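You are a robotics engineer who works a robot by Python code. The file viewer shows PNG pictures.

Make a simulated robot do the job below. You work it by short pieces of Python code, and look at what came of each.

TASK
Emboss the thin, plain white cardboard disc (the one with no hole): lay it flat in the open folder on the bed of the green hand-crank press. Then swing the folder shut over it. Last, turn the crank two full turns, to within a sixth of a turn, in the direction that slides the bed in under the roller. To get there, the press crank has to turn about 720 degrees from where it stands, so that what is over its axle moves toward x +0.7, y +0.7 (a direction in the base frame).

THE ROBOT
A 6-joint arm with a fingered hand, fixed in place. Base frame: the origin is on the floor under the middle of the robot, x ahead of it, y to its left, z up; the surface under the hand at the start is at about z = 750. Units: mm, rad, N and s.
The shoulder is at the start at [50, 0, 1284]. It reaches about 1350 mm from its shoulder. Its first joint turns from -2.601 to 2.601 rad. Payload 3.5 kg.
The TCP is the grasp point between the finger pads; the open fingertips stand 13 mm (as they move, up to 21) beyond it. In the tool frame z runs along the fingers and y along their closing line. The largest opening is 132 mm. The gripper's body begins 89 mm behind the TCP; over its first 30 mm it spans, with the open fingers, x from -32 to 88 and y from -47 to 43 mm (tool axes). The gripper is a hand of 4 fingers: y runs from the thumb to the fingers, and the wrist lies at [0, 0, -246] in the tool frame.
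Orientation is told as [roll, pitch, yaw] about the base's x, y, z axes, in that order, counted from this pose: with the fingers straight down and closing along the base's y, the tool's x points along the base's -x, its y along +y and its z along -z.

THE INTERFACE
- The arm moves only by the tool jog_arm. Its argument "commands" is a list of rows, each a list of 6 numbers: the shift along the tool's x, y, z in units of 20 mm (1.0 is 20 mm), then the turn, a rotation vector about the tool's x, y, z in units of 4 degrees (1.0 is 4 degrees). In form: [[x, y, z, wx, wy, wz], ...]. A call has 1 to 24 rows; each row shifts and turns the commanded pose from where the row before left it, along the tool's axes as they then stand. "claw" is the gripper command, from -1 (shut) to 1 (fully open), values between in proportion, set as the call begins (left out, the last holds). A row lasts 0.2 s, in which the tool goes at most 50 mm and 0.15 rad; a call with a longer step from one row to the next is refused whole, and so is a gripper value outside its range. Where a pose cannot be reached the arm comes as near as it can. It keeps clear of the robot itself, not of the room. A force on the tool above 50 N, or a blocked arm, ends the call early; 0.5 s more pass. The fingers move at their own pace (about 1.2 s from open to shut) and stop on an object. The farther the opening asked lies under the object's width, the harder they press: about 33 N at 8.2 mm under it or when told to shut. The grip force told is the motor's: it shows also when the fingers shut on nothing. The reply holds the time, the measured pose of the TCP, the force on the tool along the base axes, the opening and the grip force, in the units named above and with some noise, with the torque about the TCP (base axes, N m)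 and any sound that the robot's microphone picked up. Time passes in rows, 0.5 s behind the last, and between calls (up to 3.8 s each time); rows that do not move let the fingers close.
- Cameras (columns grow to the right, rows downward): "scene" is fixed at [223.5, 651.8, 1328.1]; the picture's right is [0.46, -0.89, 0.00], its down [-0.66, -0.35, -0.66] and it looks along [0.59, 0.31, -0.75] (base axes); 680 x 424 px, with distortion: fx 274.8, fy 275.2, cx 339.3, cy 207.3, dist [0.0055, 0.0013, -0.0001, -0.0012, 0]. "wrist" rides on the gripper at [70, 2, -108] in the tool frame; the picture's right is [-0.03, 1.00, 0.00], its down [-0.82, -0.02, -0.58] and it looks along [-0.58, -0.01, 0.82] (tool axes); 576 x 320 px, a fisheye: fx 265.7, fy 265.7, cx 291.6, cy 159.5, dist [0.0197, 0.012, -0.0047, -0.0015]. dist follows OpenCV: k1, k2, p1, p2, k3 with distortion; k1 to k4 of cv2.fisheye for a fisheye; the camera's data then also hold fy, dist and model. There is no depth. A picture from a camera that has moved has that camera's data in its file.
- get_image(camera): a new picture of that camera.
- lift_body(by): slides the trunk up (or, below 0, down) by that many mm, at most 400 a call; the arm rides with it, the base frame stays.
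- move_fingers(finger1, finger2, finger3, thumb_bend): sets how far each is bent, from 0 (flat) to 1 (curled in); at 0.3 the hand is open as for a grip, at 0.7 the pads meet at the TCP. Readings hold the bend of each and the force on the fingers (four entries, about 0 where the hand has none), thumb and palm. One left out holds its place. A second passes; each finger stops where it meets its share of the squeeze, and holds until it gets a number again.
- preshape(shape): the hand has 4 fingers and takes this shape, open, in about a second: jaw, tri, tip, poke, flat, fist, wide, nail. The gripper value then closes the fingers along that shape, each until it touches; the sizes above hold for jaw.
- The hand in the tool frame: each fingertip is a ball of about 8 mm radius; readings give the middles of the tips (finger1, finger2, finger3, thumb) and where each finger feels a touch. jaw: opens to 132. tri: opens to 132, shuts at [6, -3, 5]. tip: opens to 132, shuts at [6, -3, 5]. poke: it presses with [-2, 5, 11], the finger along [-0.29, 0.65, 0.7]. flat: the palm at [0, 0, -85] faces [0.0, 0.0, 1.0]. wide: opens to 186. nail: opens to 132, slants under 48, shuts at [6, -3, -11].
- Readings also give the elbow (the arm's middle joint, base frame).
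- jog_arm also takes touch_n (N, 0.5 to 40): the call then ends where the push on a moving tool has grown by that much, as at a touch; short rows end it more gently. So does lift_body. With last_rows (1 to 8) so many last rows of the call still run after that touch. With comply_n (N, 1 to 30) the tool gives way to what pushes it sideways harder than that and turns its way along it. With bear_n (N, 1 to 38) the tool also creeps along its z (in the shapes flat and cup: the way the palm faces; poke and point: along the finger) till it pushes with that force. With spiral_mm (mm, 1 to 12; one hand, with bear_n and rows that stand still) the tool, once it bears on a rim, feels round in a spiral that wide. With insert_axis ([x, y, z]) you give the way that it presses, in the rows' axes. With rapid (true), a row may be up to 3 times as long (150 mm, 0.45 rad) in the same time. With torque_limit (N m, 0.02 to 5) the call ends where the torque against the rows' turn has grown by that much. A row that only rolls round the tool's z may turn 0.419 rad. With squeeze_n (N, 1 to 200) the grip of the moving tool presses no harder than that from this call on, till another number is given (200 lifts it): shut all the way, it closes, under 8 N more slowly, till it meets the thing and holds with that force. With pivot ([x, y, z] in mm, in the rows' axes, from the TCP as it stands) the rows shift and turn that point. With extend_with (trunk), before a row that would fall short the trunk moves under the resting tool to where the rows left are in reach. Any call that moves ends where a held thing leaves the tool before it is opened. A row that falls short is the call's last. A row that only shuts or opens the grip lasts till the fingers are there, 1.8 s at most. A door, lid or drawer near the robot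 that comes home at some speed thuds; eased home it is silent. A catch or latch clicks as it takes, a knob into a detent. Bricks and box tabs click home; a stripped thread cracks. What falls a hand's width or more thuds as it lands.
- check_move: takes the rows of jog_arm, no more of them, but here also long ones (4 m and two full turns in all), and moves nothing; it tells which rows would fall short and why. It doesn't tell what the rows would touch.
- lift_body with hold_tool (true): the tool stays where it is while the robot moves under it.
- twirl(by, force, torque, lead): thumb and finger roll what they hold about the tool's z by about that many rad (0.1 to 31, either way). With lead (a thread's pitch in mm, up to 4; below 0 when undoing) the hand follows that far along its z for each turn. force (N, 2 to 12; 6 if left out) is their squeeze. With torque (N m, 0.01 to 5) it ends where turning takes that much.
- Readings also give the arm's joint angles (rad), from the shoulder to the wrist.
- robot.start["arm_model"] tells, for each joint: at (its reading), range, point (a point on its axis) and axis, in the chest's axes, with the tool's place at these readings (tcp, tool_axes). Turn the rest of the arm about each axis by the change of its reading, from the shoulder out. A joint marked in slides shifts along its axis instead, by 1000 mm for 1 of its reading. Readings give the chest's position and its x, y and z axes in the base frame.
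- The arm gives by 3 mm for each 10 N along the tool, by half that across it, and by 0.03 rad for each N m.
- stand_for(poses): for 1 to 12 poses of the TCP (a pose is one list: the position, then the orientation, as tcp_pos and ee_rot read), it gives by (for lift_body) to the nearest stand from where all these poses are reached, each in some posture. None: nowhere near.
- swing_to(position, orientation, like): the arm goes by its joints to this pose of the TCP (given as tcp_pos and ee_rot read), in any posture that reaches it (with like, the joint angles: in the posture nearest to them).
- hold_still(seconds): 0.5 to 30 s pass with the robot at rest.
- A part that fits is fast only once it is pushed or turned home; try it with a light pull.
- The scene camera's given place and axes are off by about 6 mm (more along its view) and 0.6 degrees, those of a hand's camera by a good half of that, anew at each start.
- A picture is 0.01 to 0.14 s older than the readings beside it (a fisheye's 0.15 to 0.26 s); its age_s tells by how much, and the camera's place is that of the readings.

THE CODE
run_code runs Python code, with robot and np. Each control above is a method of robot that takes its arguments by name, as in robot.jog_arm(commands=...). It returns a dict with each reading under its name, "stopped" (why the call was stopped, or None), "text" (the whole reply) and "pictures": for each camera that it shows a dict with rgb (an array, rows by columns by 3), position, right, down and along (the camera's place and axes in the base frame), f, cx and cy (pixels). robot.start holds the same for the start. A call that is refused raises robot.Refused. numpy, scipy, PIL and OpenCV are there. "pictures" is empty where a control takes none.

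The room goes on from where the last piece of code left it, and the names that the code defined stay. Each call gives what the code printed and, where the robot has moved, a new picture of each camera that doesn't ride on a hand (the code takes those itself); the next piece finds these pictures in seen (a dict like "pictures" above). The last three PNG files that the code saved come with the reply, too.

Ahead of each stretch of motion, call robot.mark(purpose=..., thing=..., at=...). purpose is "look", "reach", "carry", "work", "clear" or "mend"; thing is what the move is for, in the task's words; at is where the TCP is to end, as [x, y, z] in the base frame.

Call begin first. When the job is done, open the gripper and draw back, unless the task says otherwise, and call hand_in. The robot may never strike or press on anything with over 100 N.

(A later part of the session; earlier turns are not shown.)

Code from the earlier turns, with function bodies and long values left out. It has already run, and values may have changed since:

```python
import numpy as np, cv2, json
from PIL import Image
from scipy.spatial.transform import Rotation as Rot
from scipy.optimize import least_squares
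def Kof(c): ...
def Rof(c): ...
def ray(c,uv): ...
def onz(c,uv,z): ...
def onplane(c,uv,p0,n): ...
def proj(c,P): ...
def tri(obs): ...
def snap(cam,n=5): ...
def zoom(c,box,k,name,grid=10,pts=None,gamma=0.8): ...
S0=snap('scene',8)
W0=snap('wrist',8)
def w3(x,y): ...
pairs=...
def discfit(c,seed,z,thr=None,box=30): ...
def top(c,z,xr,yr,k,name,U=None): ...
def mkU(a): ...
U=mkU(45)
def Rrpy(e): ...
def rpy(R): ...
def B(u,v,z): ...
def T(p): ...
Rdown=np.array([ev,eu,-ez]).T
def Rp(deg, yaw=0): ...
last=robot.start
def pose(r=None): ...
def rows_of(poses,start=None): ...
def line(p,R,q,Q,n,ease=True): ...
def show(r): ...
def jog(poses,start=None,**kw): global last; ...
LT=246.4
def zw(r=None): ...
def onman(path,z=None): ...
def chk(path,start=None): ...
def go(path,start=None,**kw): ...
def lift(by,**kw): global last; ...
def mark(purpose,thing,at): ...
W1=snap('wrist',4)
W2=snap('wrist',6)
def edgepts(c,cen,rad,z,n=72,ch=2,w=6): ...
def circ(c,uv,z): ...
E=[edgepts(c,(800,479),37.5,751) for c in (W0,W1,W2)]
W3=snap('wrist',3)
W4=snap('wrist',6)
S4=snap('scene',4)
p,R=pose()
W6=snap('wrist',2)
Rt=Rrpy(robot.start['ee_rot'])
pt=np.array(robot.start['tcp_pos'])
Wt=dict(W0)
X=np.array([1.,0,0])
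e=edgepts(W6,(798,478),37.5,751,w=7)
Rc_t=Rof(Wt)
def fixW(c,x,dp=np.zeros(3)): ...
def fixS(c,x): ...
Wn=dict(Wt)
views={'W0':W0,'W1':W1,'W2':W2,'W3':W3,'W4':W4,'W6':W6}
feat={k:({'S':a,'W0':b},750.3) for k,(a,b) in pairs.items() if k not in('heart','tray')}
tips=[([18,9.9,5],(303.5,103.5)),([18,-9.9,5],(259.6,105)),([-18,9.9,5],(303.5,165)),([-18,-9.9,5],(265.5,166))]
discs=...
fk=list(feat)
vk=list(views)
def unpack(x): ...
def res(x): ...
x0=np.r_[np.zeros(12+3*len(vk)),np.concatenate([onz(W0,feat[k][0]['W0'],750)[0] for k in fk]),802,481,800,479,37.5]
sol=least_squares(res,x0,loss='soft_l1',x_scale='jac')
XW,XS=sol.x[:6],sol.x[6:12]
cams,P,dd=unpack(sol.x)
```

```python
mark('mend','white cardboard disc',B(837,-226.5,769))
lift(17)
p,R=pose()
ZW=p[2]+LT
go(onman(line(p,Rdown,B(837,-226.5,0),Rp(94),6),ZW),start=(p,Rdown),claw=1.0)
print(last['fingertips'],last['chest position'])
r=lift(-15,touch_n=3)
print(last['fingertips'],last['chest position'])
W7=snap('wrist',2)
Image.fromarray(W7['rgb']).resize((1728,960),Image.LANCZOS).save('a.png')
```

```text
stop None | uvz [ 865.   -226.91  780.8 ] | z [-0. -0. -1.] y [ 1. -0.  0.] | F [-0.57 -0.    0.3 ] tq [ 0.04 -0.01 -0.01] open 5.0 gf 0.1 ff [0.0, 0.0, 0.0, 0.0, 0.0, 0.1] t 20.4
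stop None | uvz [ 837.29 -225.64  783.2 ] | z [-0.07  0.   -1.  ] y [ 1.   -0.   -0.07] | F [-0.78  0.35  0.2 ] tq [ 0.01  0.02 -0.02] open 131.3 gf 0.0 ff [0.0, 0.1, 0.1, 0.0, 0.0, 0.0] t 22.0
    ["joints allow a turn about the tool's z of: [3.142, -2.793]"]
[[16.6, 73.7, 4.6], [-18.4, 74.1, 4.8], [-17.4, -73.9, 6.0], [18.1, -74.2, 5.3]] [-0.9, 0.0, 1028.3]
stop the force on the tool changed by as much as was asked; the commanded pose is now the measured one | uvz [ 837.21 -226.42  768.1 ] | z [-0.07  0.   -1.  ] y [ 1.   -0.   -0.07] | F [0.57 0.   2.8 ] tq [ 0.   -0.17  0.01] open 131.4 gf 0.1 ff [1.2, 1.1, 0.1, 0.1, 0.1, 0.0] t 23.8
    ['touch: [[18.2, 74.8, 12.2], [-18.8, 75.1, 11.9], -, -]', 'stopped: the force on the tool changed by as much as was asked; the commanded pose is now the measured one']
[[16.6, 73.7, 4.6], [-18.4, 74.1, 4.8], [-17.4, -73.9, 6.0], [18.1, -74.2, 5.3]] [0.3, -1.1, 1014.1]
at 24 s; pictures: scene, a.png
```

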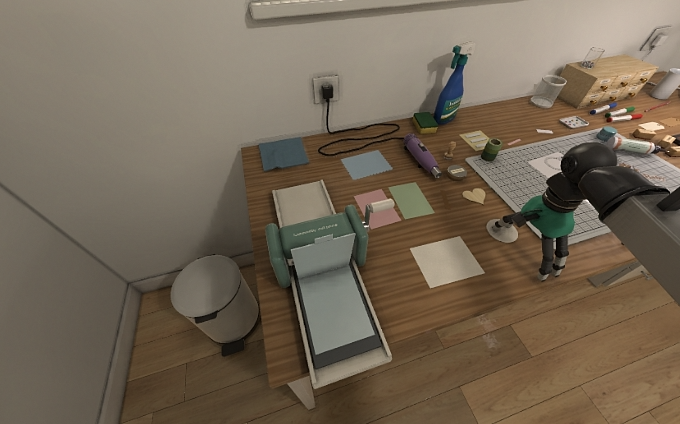

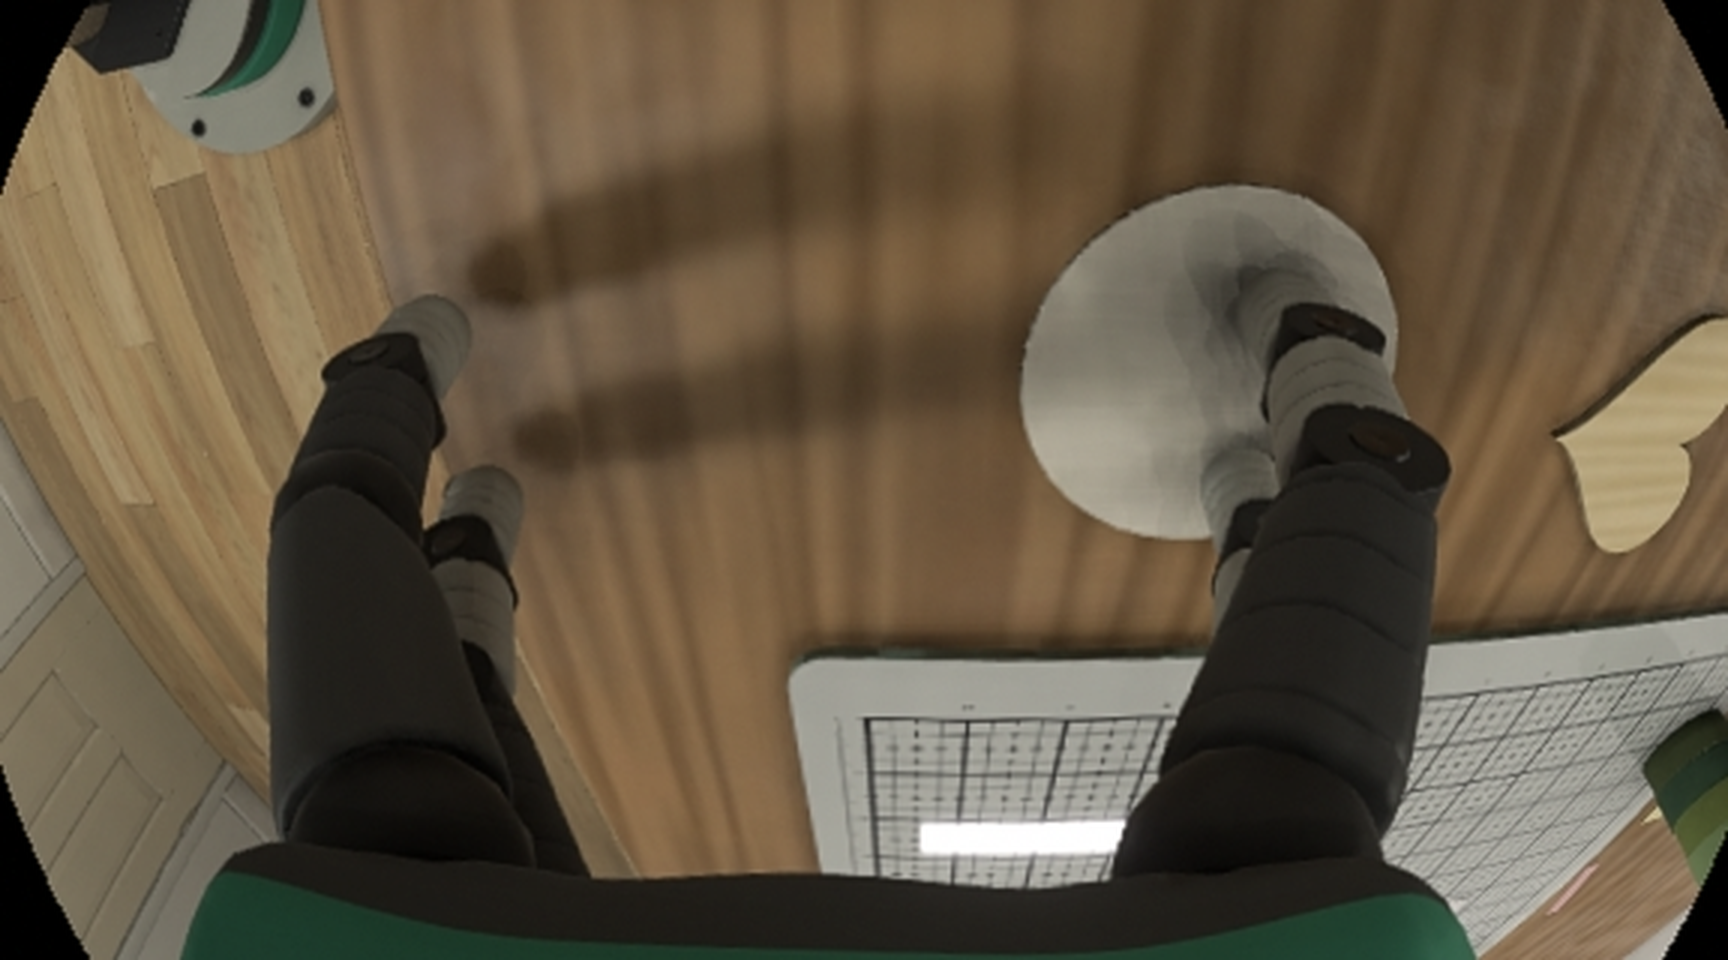

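```python
mark('carry','white cardboard disc',B(683,-230,768))
lift(-1.2)
p,R=pose()
go(line(p,Rp(94),p+B(-30,-0.5,0),Rp(94),4),start=(p,Rp(94)))
print(last['fingertips'])
W8=fixW(snap('wrist',2),XW)
for u in (905,876):
    e=edgepts(W8,B(u,-226,0),38,751,w=8); print(u,len(e),circ(W8,e,751) if len(e)>5 else None)
Image.fromarray(W8['rgb']).resize((1728,960),Image.LANCZOS).save('a.png')
```

```text
stop None | uvz [ 836.15 -227.76  767.7 ] | z [-0.06 -0.   -1.  ] y [ 1.   -0.   -0.06] | F [-0.28 -0.85  4.9 ] tq [-0.01 -0.37 -0.02] open 131.7 gf 0.1 ff [2.0, 3.4, 0.1, 0.0, 0.0, 0.0] t 24.3
    ['touch: [[18.2, 75.3, 10.9], [-17.4, 75.8, 10.3], -, -]']
stop None | uvz [ 808.72 -225.92  767.2 ] | z [-0.05 -0.   -1.  ] y [ 1.   -0.   -0.05] | F [2.83 0.42 7.4 ] tq [-0.01 -0.48  0.  ] open 131.6 gf 0.0 ff [3.0, 3.3, 0.1, 0.0, 0.0, 0.0] t 25.5
    ['touch: [[18.1, 77.1, 11.6], [-18.6, 77.4, 10.9], -, -]', "joints allow a turn about the tool's z of: [3.142, -2.618]"]
[[17.9, 75.0, 5.6], [-17.7, 75.0, 5.1], [-17.4, -73.9, 6.0], [18.1, -74.2, 5.3]]
905 5 None
876 54 (array([ 879.73, -227.45]), np.float64(38.45), 54, np.float64(0.09))
at 25 s; pictures: scene, a.png
```

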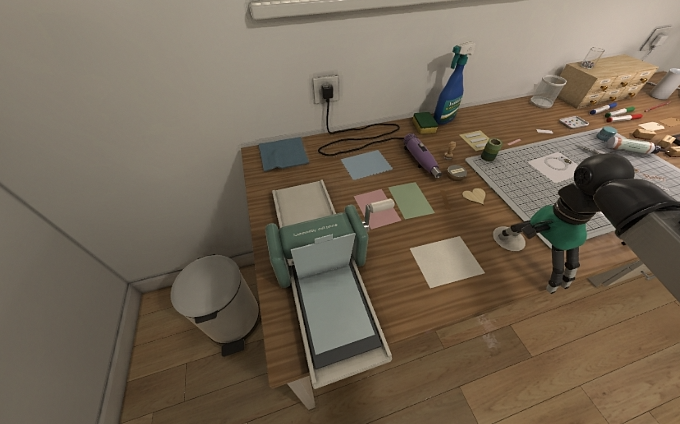

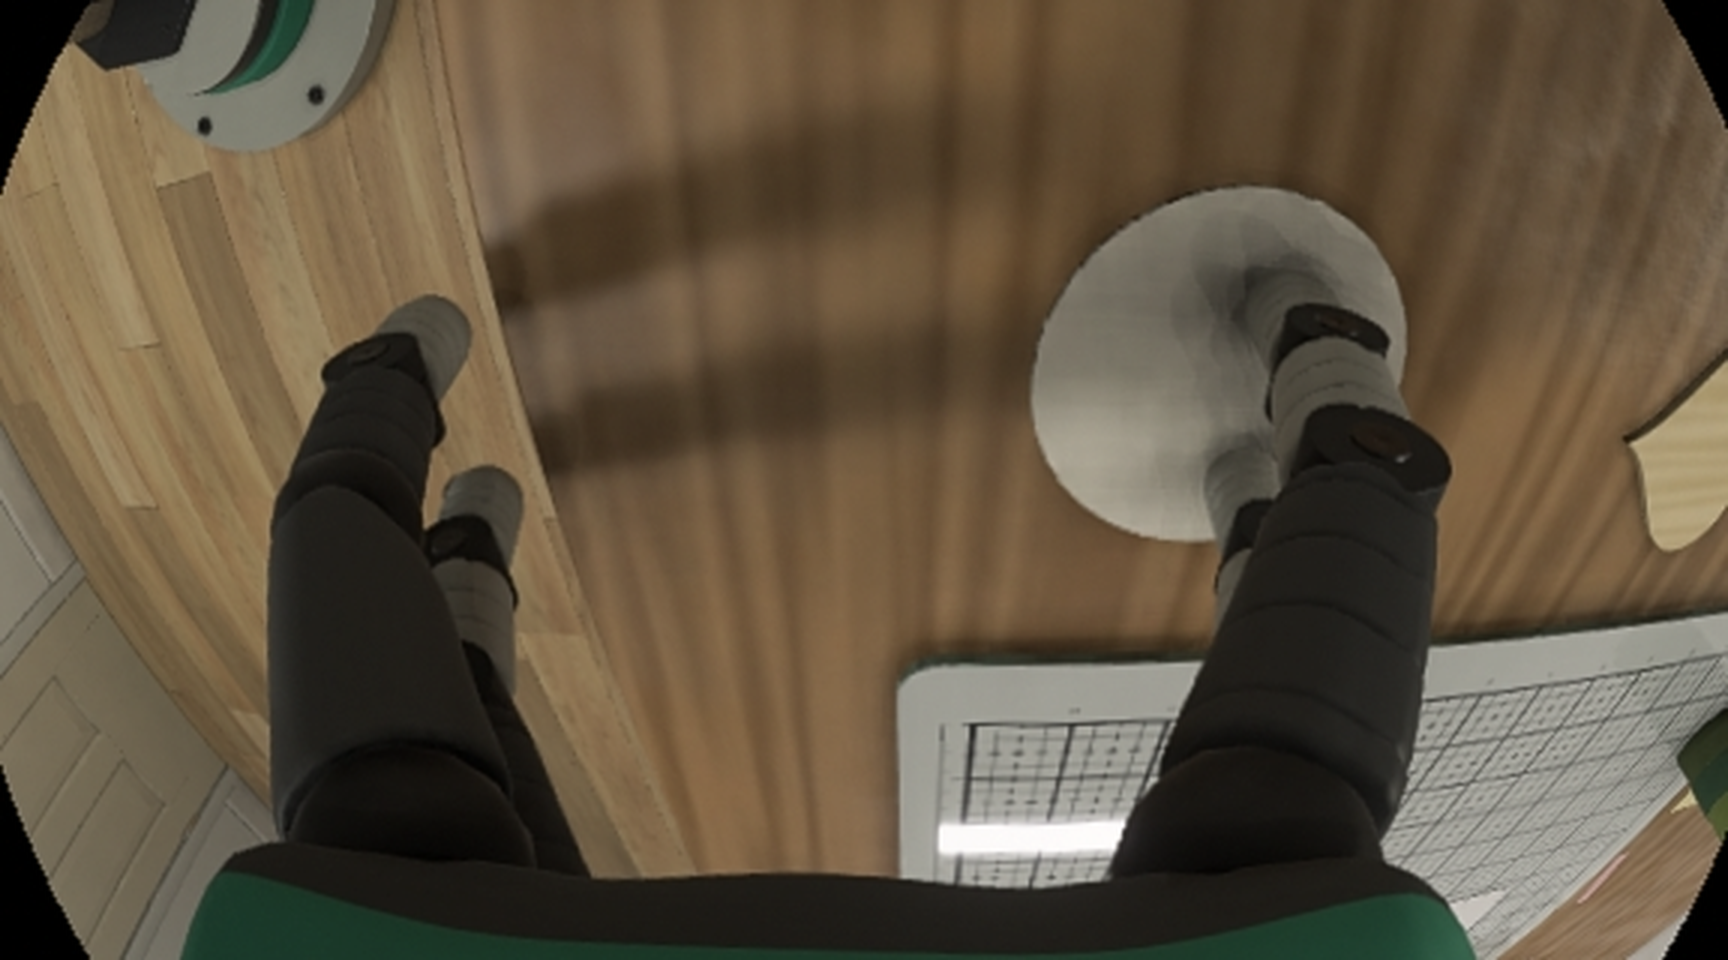

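```python
p,R=pose()
go(line(p,Rp(94),p+B(-126,-2,0),Rp(94),11),start=(p,Rp(94)))
W9=fixW(snap('wrist',4),XW)
e=edgepts(W9,B(754,-229,0),38,751,w=8); print(len(e),circ(W9,e,751))
Image.fromarray(W9['rgb']).resize((1728,960),Image.LANCZOS).save('a.png')
top(W9,750.5,(690,850),(-310,-150),6,'b.png',U)
```

```text
stop None | uvz [ 681.86 -227.9   765.7 ] | z [-0.05  0.   -1.  ] y [ 1.   -0.   -0.05] | F [1.48 0.49 9.5 ] tq [ 0.02 -0.7   0.06] open 131.6 gf 0.0 ff [5.1, 4.1, 0.0, 0.1, 0.0, 0.1] t 28.1
    ['touch: [[18.5, 76.8, 11.7], [-19.1, 78.2, 11.4], -, -]', "joints allow a turn about the tool's z of: [3.142, -2.618]"]
38 (array([ 750.28, -227.69]), np.float64(38.25), 38, np.float64(0.08))
at 28 s; pictures: scene, a.png, b.png
```

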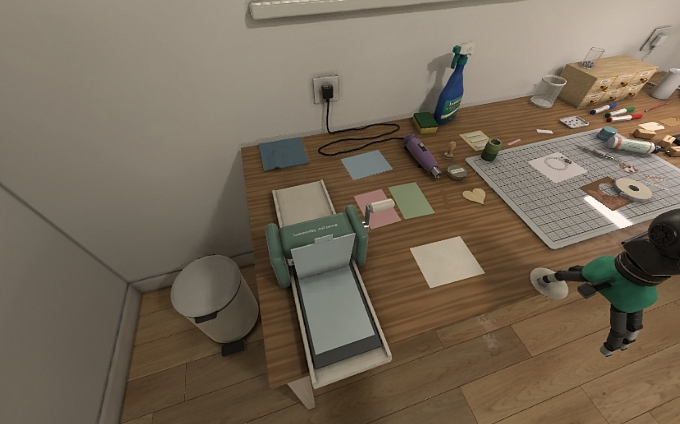

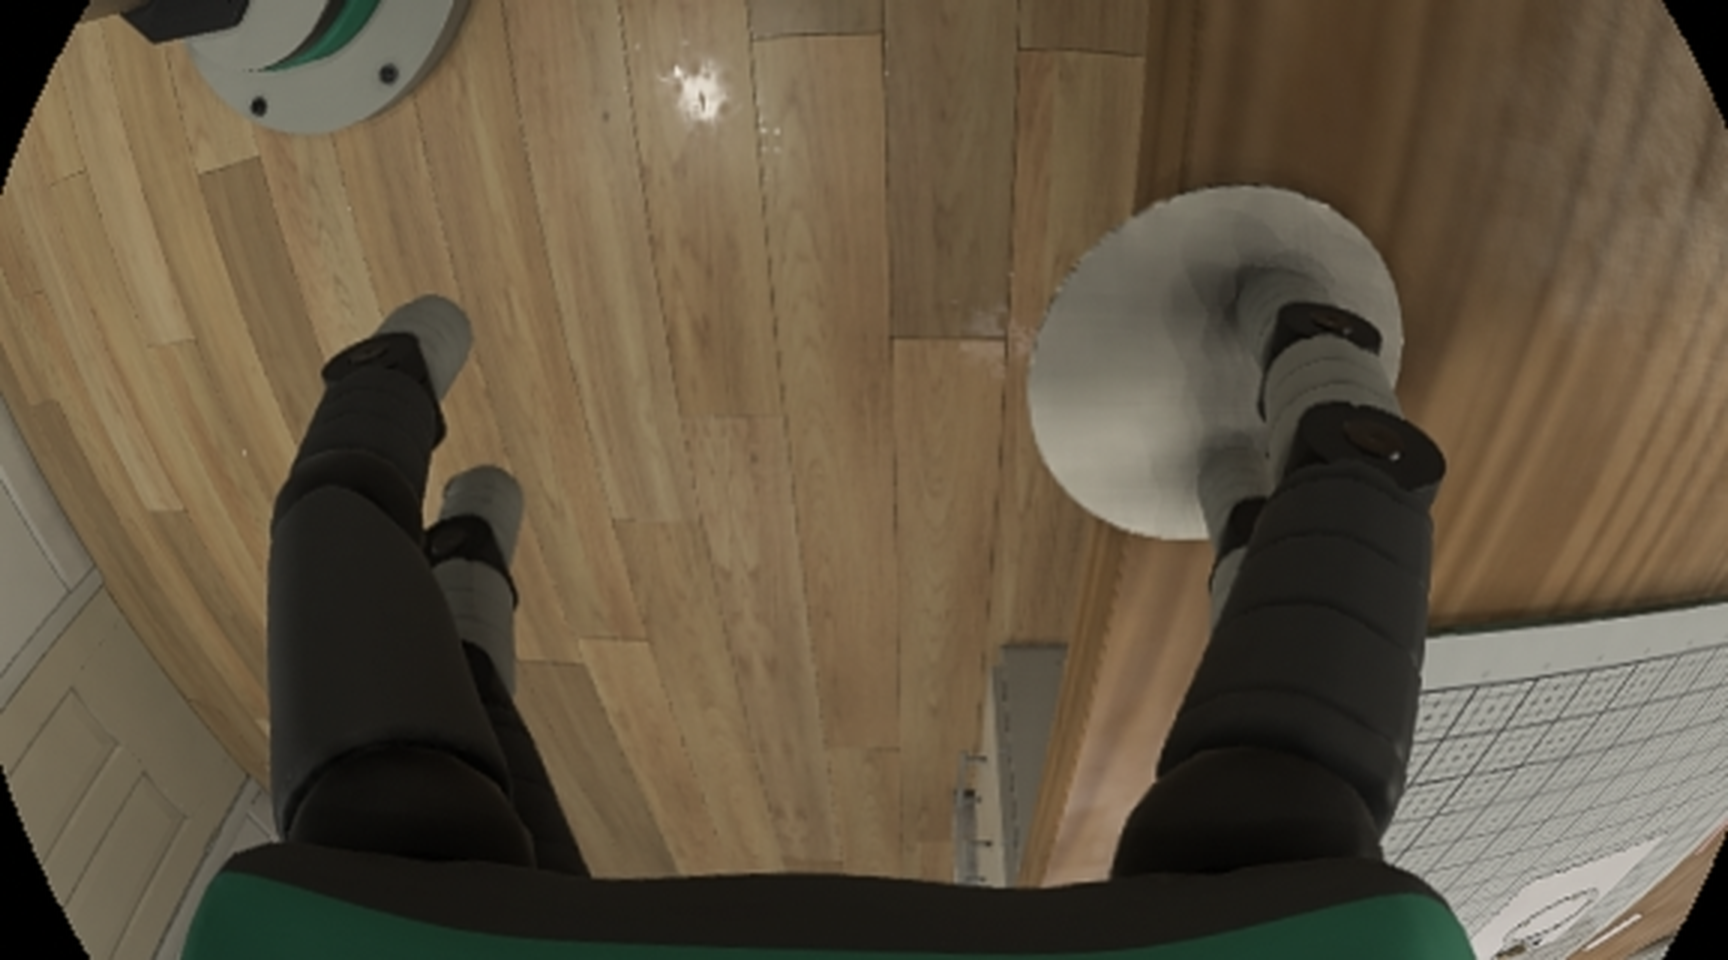

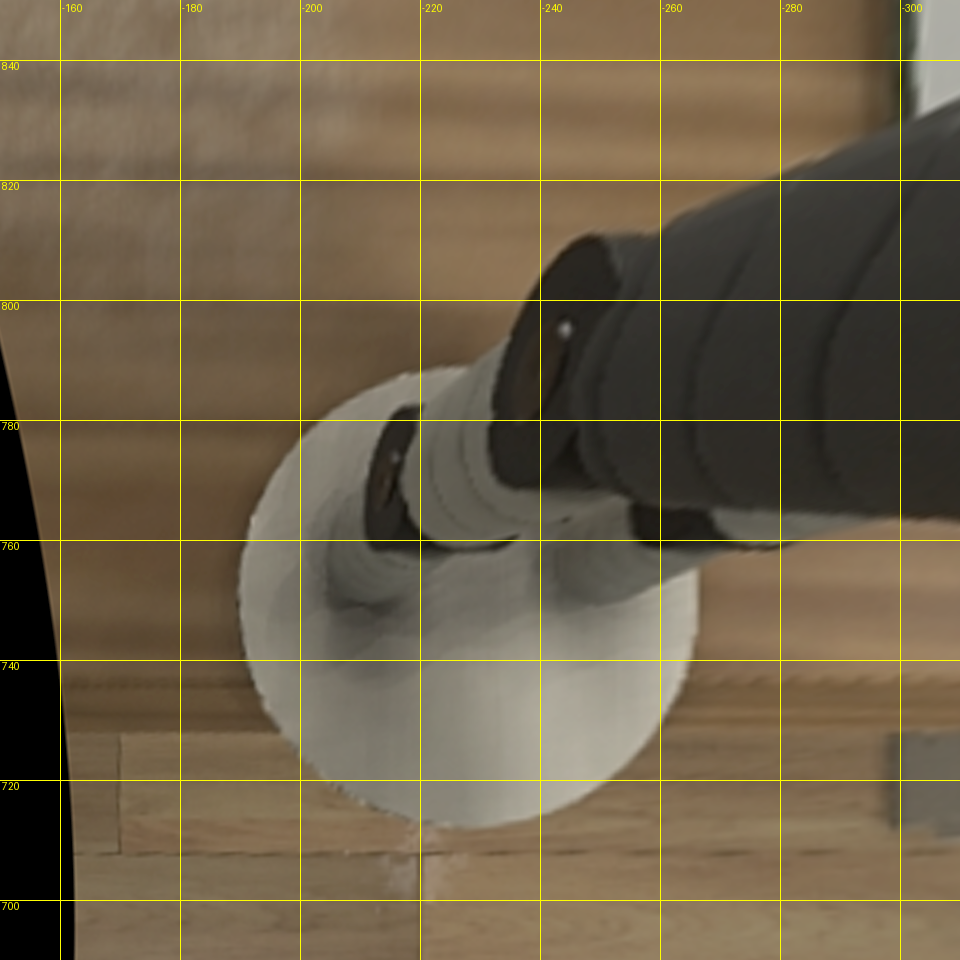

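```python
mark('reach','white cardboard disc',B(726,-228,754.5))
p,R=pose(); p=B(681,-228,0); ZW=1013.0
def tcp_at(u,v,th,ZW,yaw=0):
    R=Rp(th,yaw); return (B(u,v,ZW+LT*R[2,2]),R)
st=tcp_at(681,-228,94,ZW)
utip=681+74*np.sin(np.radians(94))+5*np.cos(np.radians(94))
ths=[92,88,82,75,67.5,60,52.5,45,38.5,33,30]
path=[]
for i,th in enumerate(ths):
    s=(94-th)/64
    u=utip+1.5*min(1,(i+1)/2)+(726-(utip+1.5-37-4.33))*s**2-74*np.sin(np.radians(th))-5*np.cos(np.radians(th))
    path.append(tcp_at(u,-228,th,ZW))
print([T(p).round() for p,R in path])
go(path,start=st)
print(last['chest position'],last['joint angles'])
W10=fixW(snap('wrist',4),XW); S10=fixS(snap('scene',4),XS)
e=edgepts(S10,B(751,-228,0),38,751,w=8); print(len(e),circ(S10,e,751))
Image.fromarray(W10['rgb']).resize((1728,960),Image.LANCZOS).save('a.png')
top(S10,750.5,(690,850),(-310,-150),6,'b.png',U)
```

```text
[array([ 681., -228.,  767.]), array([ 682., -228.,  767.]), array([ 682., -228.,  769.]), array([ 684., -228.,  775.]), array([ 688., -228.,  785.]), array([ 693., -228.,  800.]), array([ 699., -228.,  818.]), array([ 707., -228.,  839.]), array([ 715., -228.,  860.]), array([ 722., -228.,  879.]), array([ 726., -228.,  890.])]
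stop None | uvz [ 724.78 -229.67  889.9 ] | z [ 0.86 -0.   -0.5 ] y [ 0.5  -0.01  0.86] | F [ 0.64 -0.35  0.2 ] tq [-0.    0.04  0.  ] open 131.4 gf 0.0 ff [0.1, 0.0, 0.0, 0.1, 0.0, 0.0] t 30.8
    ["joints allow a turn about the tool's z of: [3.665, -2.269]"]
[0.2, 0.6, 1013.5] [-0.403, 0.0, 0.002, 0.033, 0.564, -0.637, -0.665]
63 (array([ 744.13, -228.24]), np.float64(38.1), 63, np.float64(0.22))
at 31 s; pictures: scene, a.png, b.png
```

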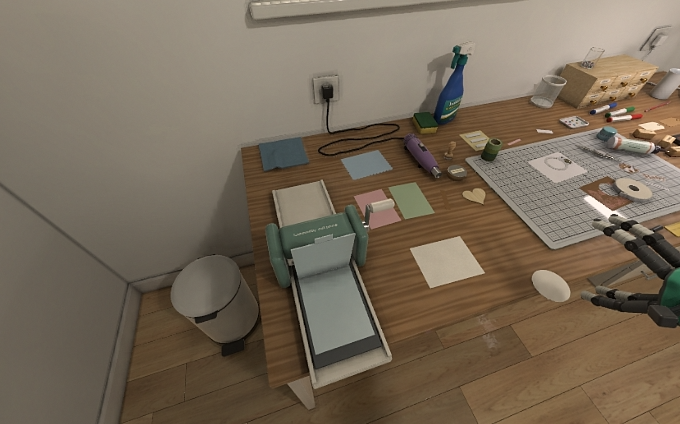

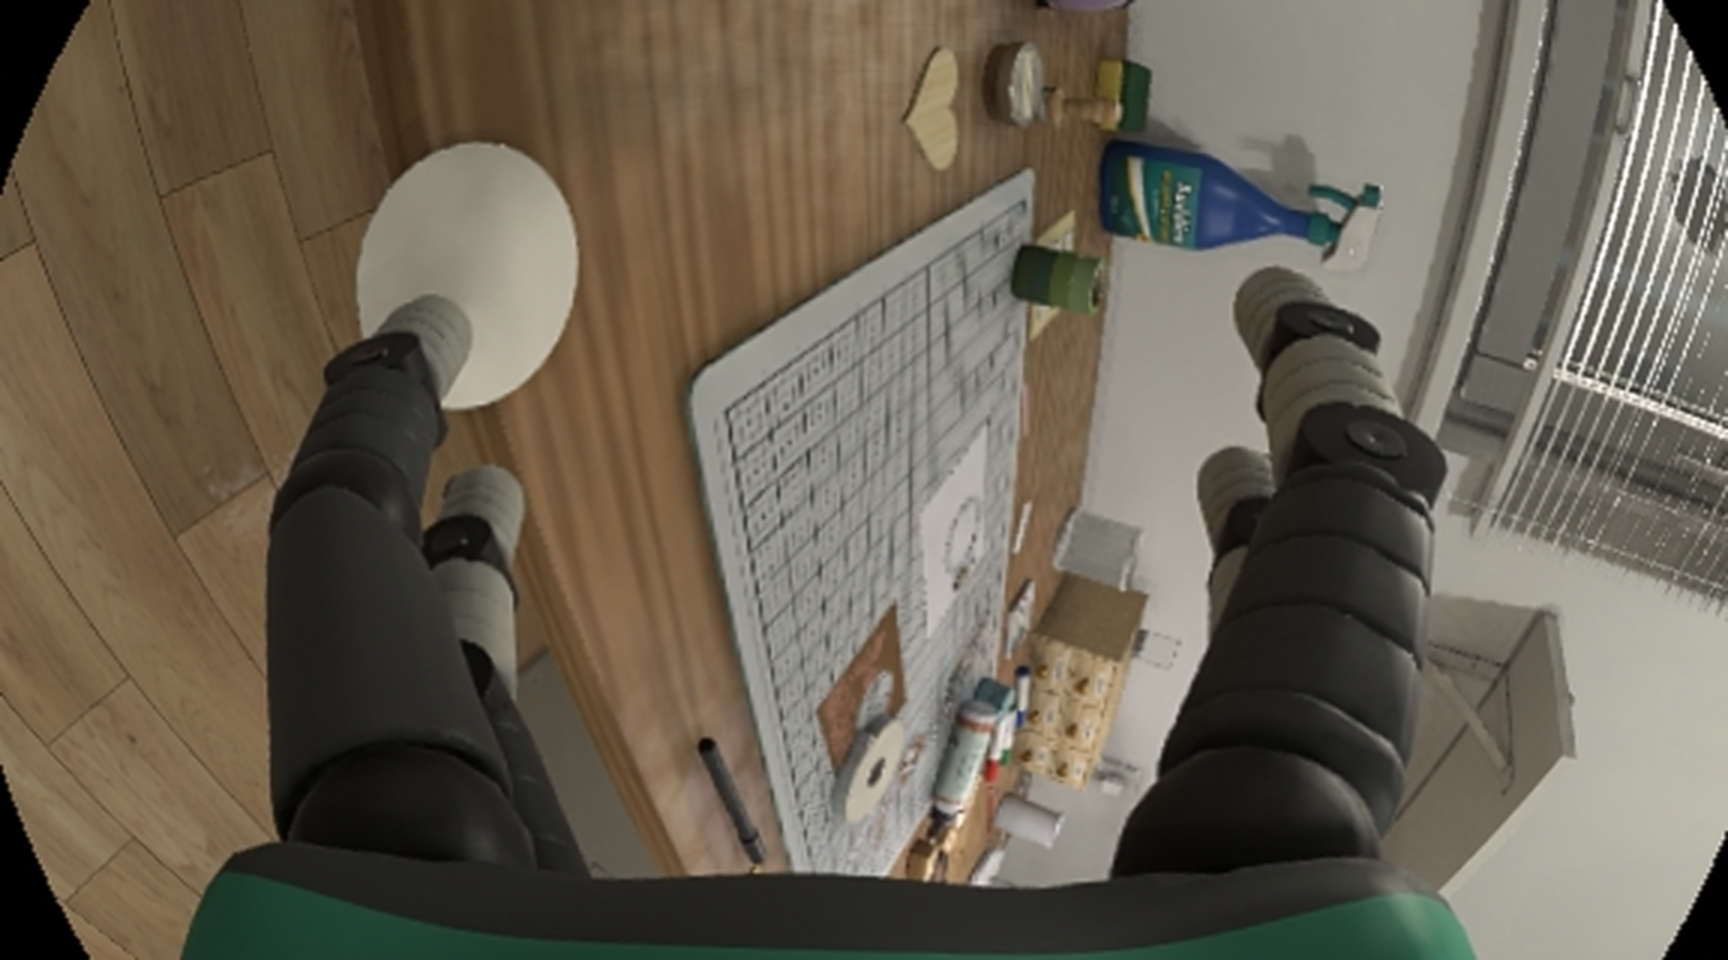

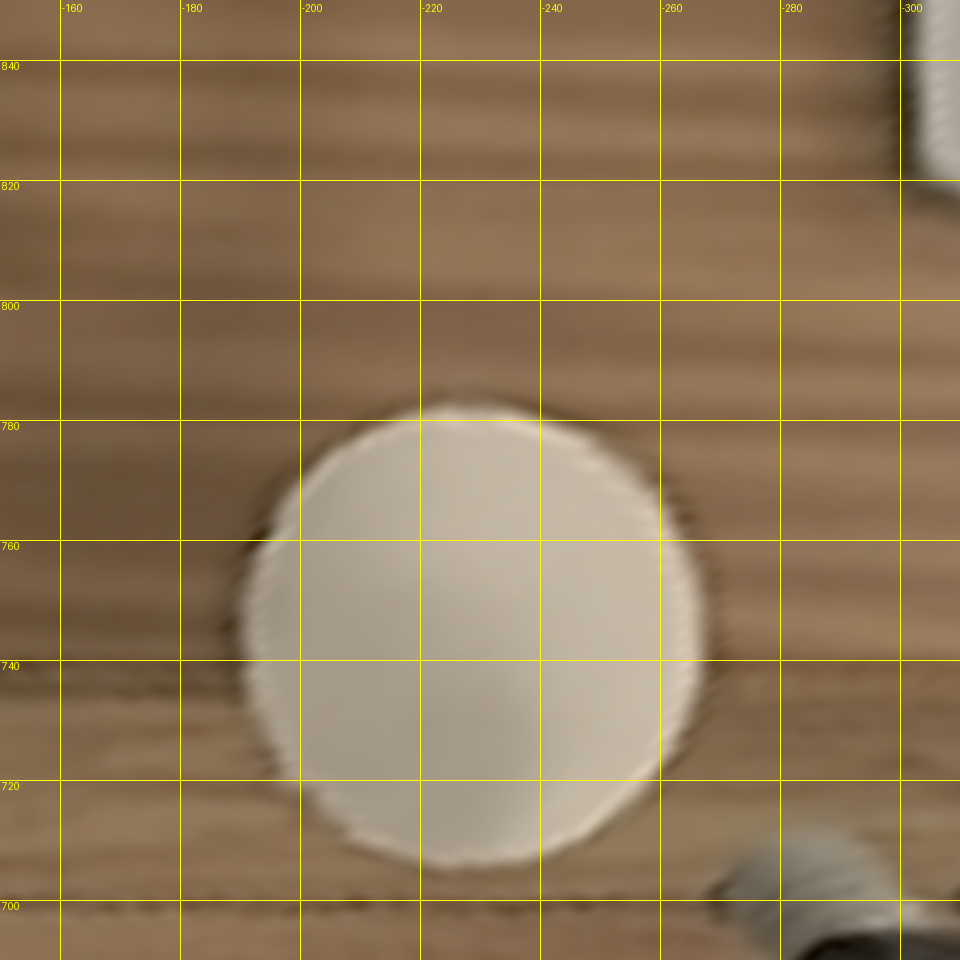

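```python
e=edgepts(W10,B(744,-228,0),38,751,w=8); print(len(e),circ(W10,e,751))
top(W10,750.5,(690,850),(-310,-150),6,'b.png',U)
p,R=pose(); print([T(p+R@np.array(t)) for t in last['fingertips']])
print(T(W10['position']-R@(np.array([70,2,-108])+XW[:3])))
```

```text
61 (array([ 747.65, -229.21]), np.float64(38.55), 61, np.float64(0.11))
[array([ 766.85, -212.17,  951.27]), array([ 766.23, -247.87,  951.53]), array([ 692.77, -246.72,  822.94]), array([ 692.25, -211.22,  823.1 ])]
[ 726.02 -229.24  889.73]
at 31 s; pictures: b.png
```

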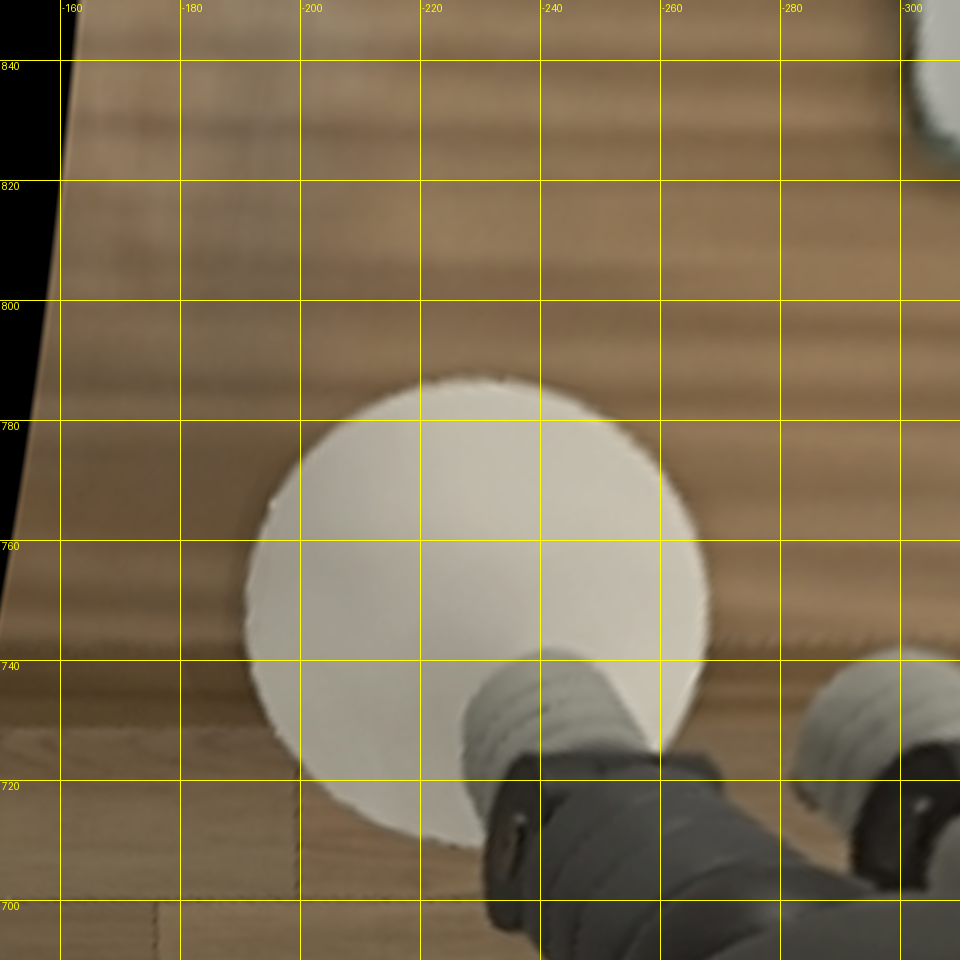

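```python
lift(-134)
W11=fixW(snap('wrist',4),XW)
Image.fromarray(W11['rgb']).resize((1728,960),Image.LANCZOS).save('a.png')
a=np.linspace(0,2*np.pi,24)
zoom(W11,(200,60,400,220),8,'b.png',pts=np.r_[proj(W11,[B(745+38*np.cos(t),-228.5+38*np.sin(t),751) for t in a]),proj(W11,[B(741,v,750) for v in (-150,-170,-300,-350,-400)])])
```

```text
stop None | uvz [ 726.55 -228.47  755.7 ] | z [ 0.86 -0.   -0.5 ] y [ 0.5  -0.    0.86] | F [ 0.57  0.28 -0.1 ] tq [-0.01 -0.01 -0.07] open 131.4 gf 0.0 ff [0.0, 0.1, 0.0, 0.0, 0.1, 0.0] t 32.8
at 33 s; pictures: scene, a.png, b.png
```

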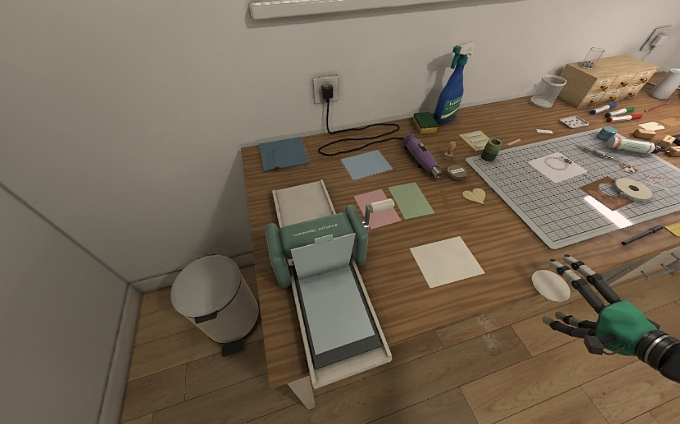

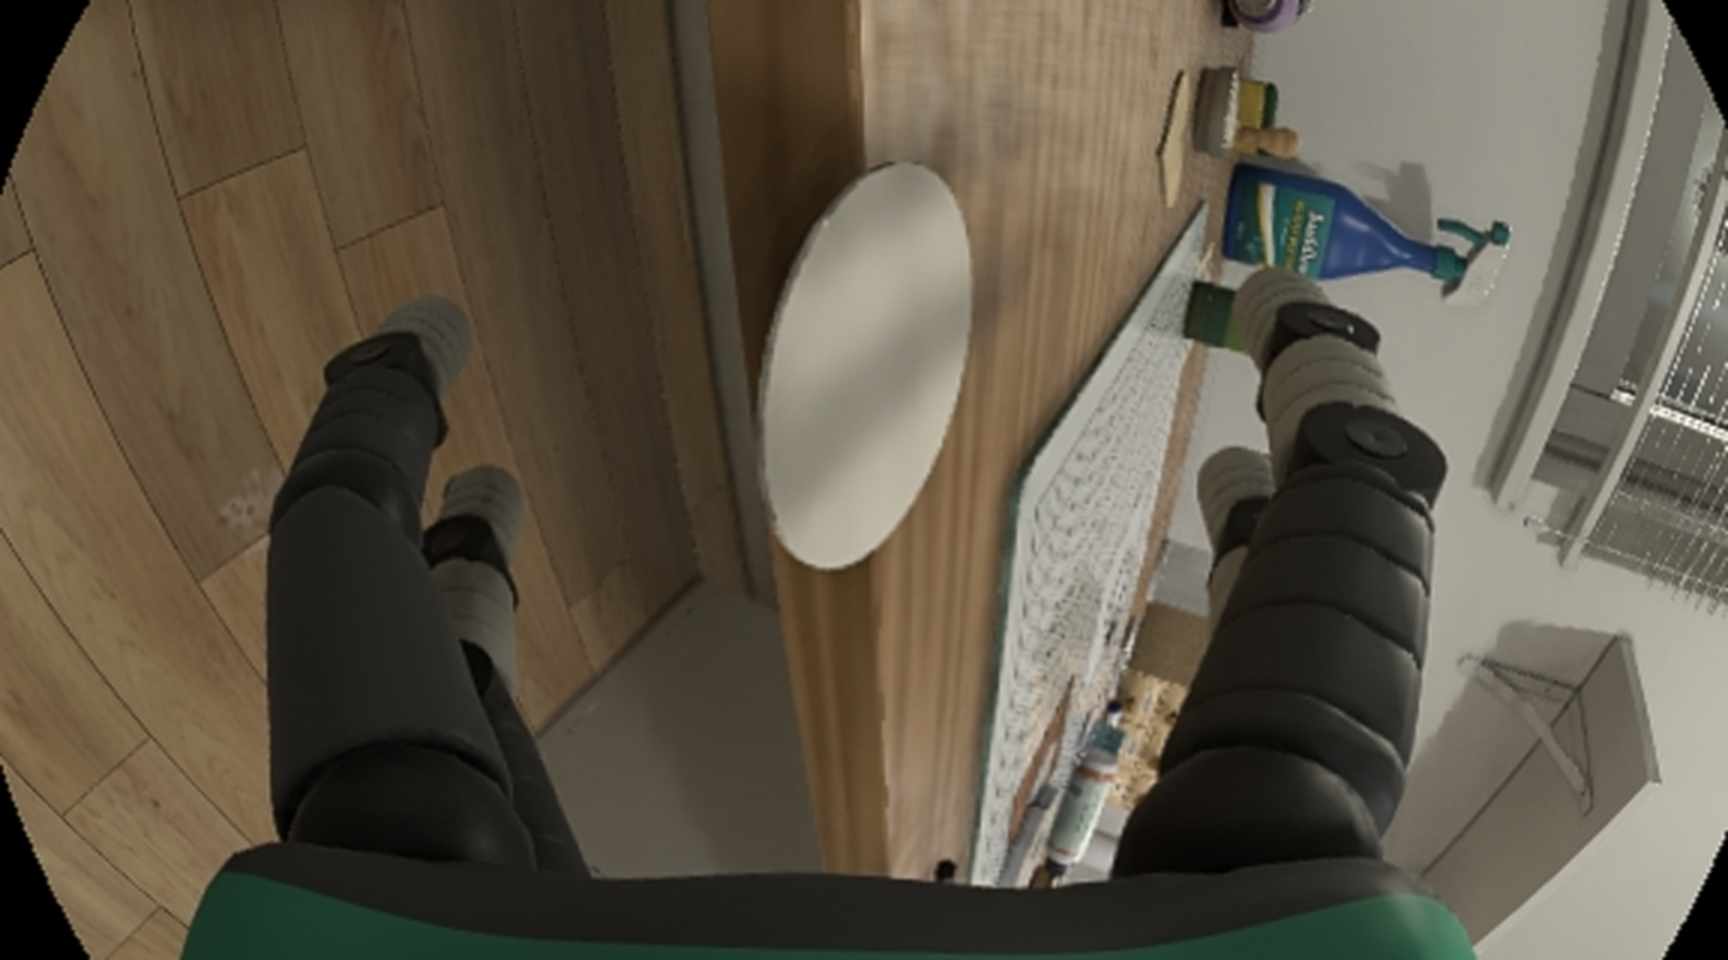

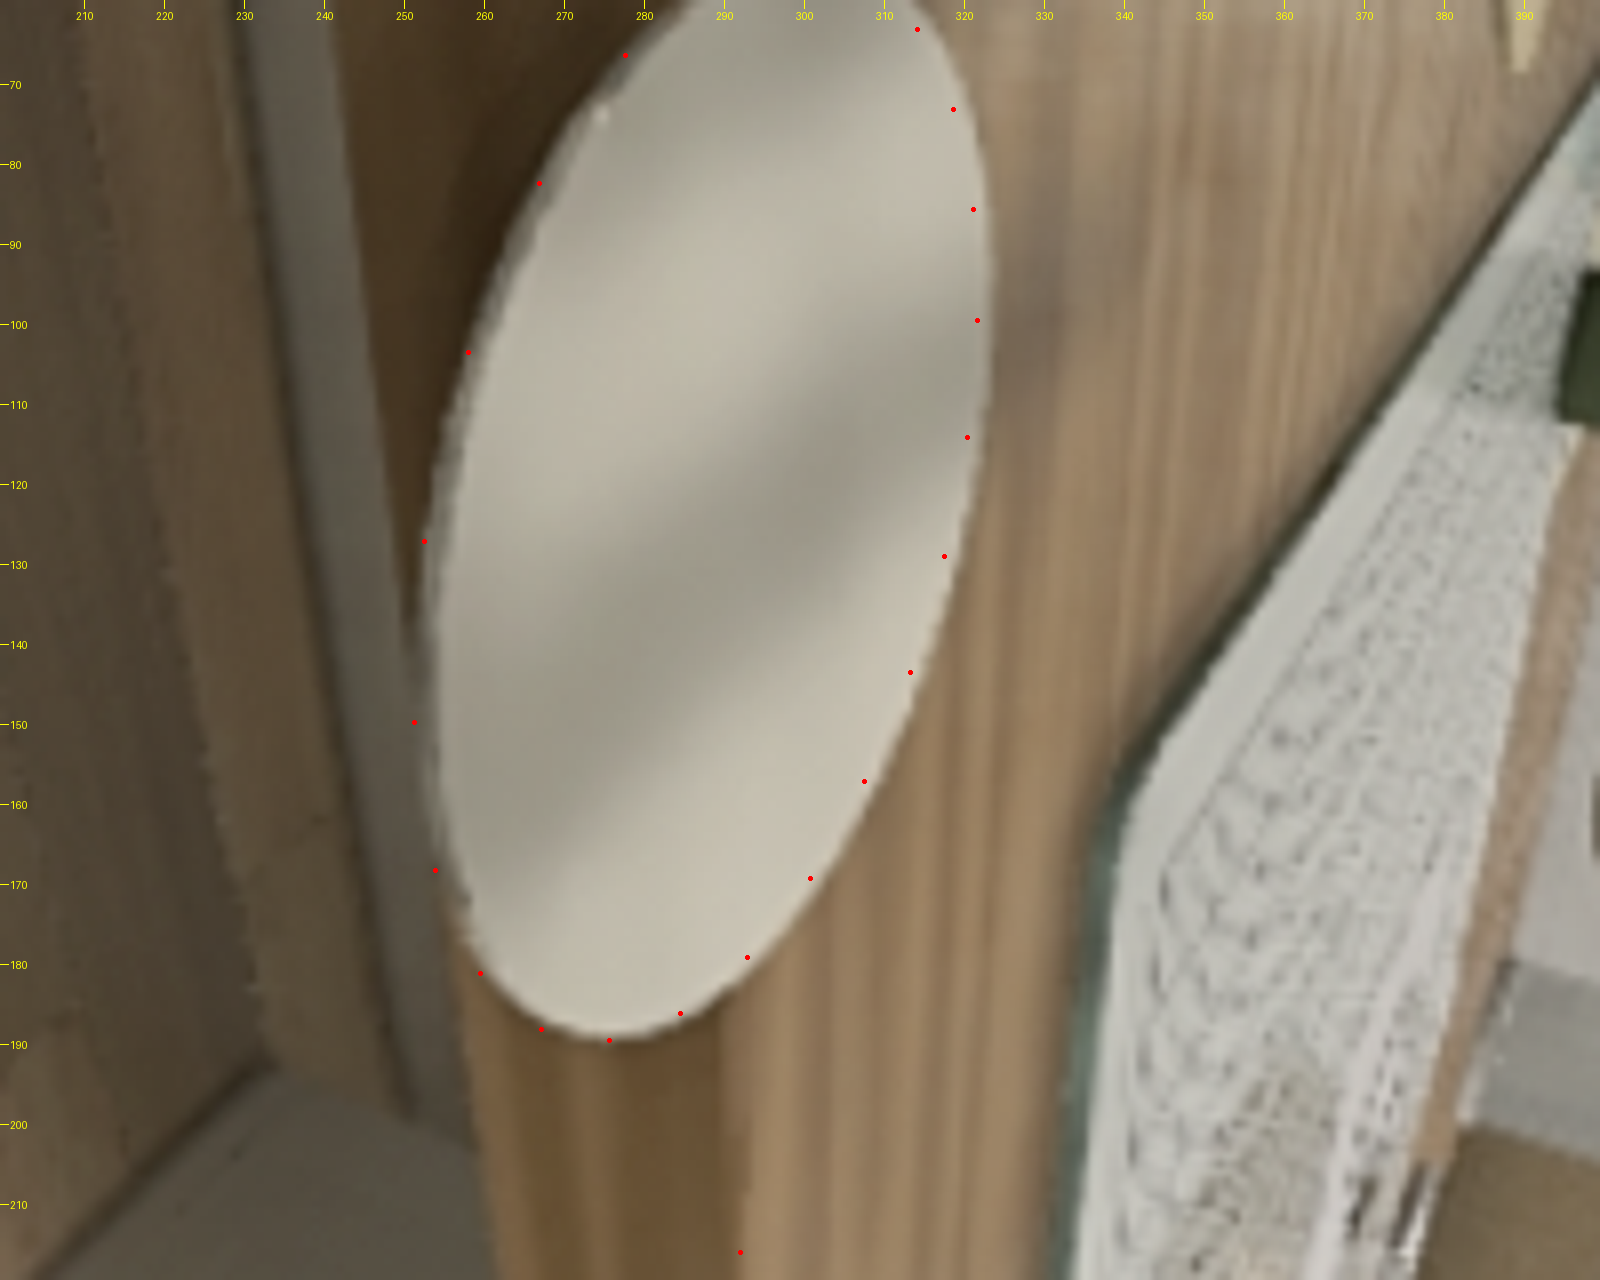

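```python
last=robot.jog_arm(commands=[[0,0,0,0,0,0]],claw=-1.0,squeeze_n=14); show(last); print(last['fingertips'])
W12=fixW(snap('wrist',3),XW)
Image.fromarray(W12['rgb']).resize((1728,960),Image.LANCZOS).save('a.png')
```

```text
stop None | uvz [ 725.63 -227.97  757.4 ] | z [ 0.87 -0.01 -0.5 ] y [ 0.5  -0.    0.87] | F [2.05 0.07 3.8 ] tq [ 0.03 -0.24  0.  ] open 1.5 gf 14.0 ff [13.1, 12.9, 11.3, 0.0, 10.9, 0.0] t 38.3
    ['mean force: [-0.09, 0.12, 0.14]', 'touch: [[18.1, 1.4, 9.9], [-19.6, 2.0, 10.4], [-17.6, -3.0, 2.0], [18.9, -3.1, 2.2]]', "joints allow a turn about the tool's z of: [3.665, -2.269]"]
[[17.5, 5.9, 4.9], [-18.5, 6.0, 5.7], [-18.3, -7.8, 4.8], [18.3, -8.0, 4.0]]
at 38 s; pictures: scene, a.png
```

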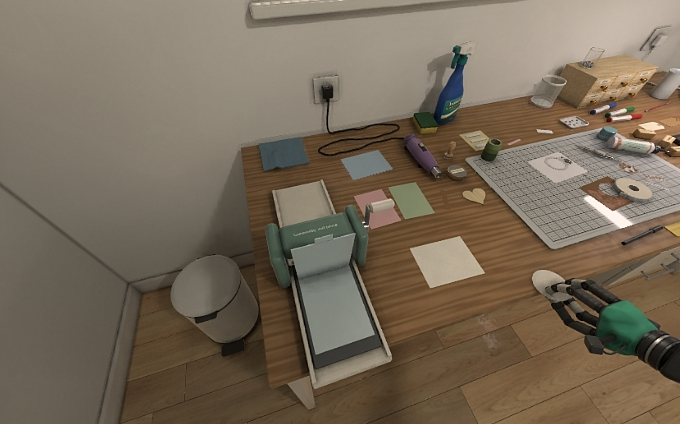

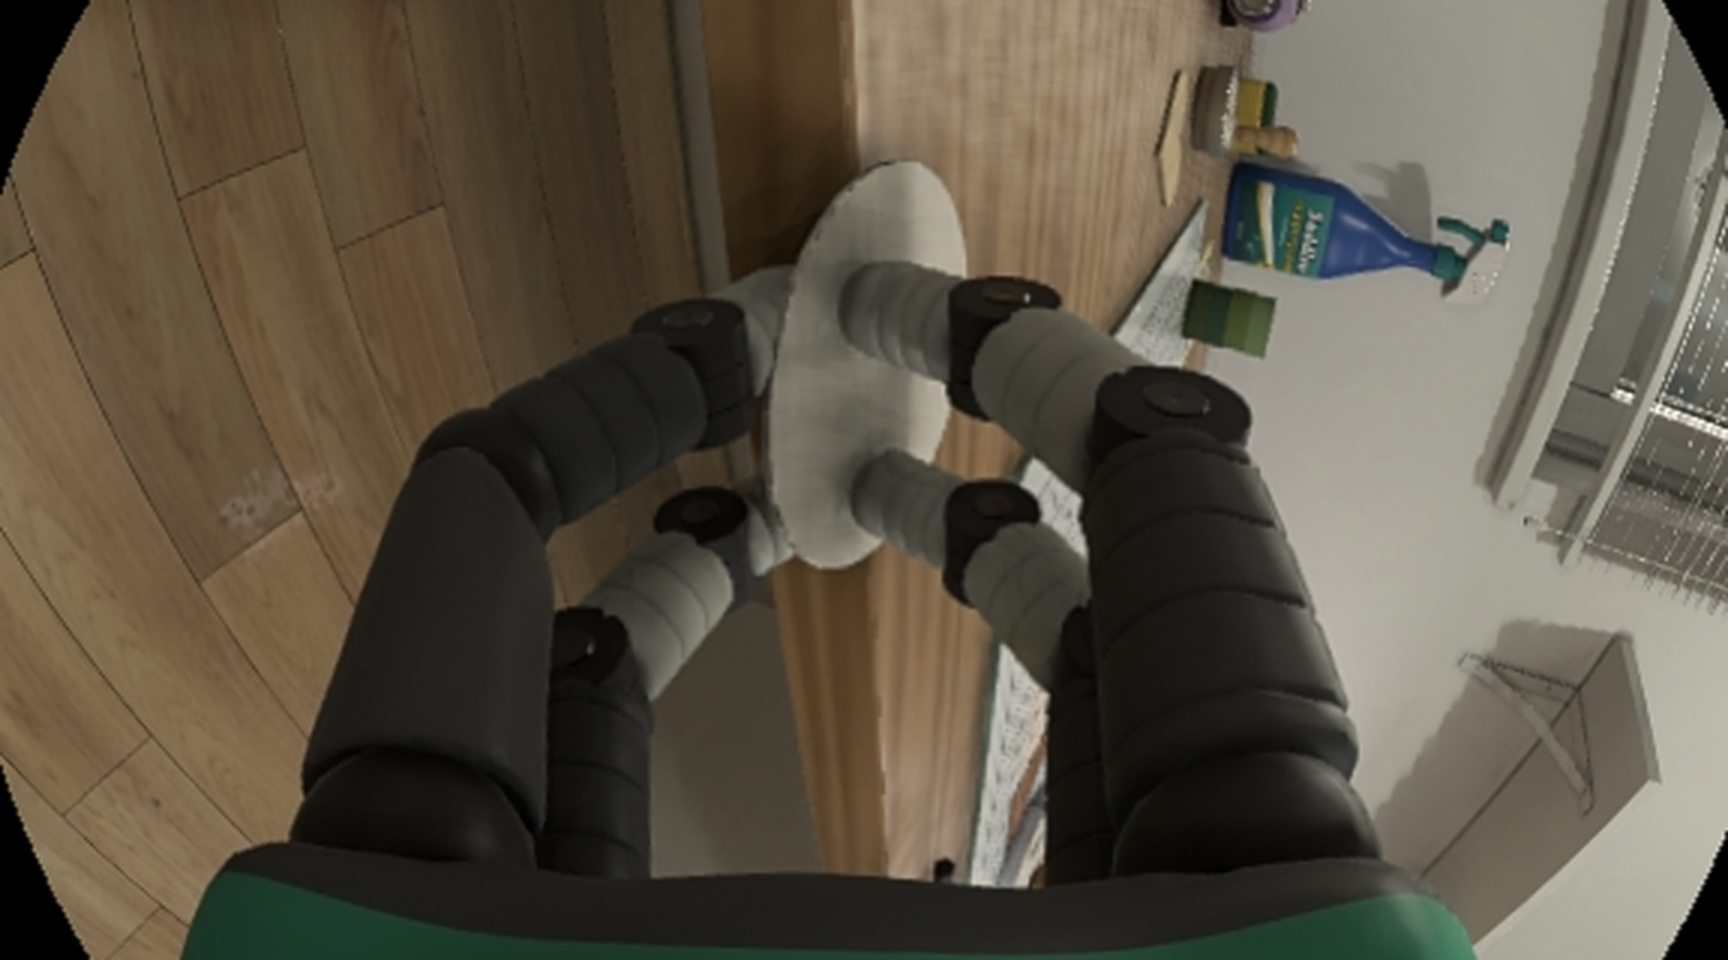

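```python
mark('carry','white cardboard disc',B(832,247,830))
lift(180); print(last['fingertips'],last['chest position'])
W13=fixW(snap('wrist',3),XW); S13=fixS(snap('scene',4),XS)
Image.fromarray(W13['rgb']).resize((1728,960),Image.LANCZOS).save('a.png')
zoom(S13,(560,230,680,360),9,'b.png')
```

```text
stop None | uvz [ 725.28 -229.03  934.9 ] | z [ 0.87 -0.01 -0.5 ] y [ 0.5  -0.    0.87] | F [ 0.35  0.64 -0.2 ] tq [-0.01 -0.01 -0.01] open 2.1 gf 13.6 ff [11.2, 11.9, 12.2, 0.1, 11.1, 0.0] t 40.8
    ['touch: [[18.2, -0.7, 5.0], [-18.0, 0.6, 5.0], [-18.1, -1.1, 4.0], [17.8, -2.0, 4.3]]']
[[16.9, 5.1, 4.6], [-18.1, 4.9, 5.4], [-17.6, -6.5, 4.0], [17.4, -6.9, 3.4]] [0.1, 0.1, 1057.0]
at 41 s; pictures: scene, a.png, b.png
```

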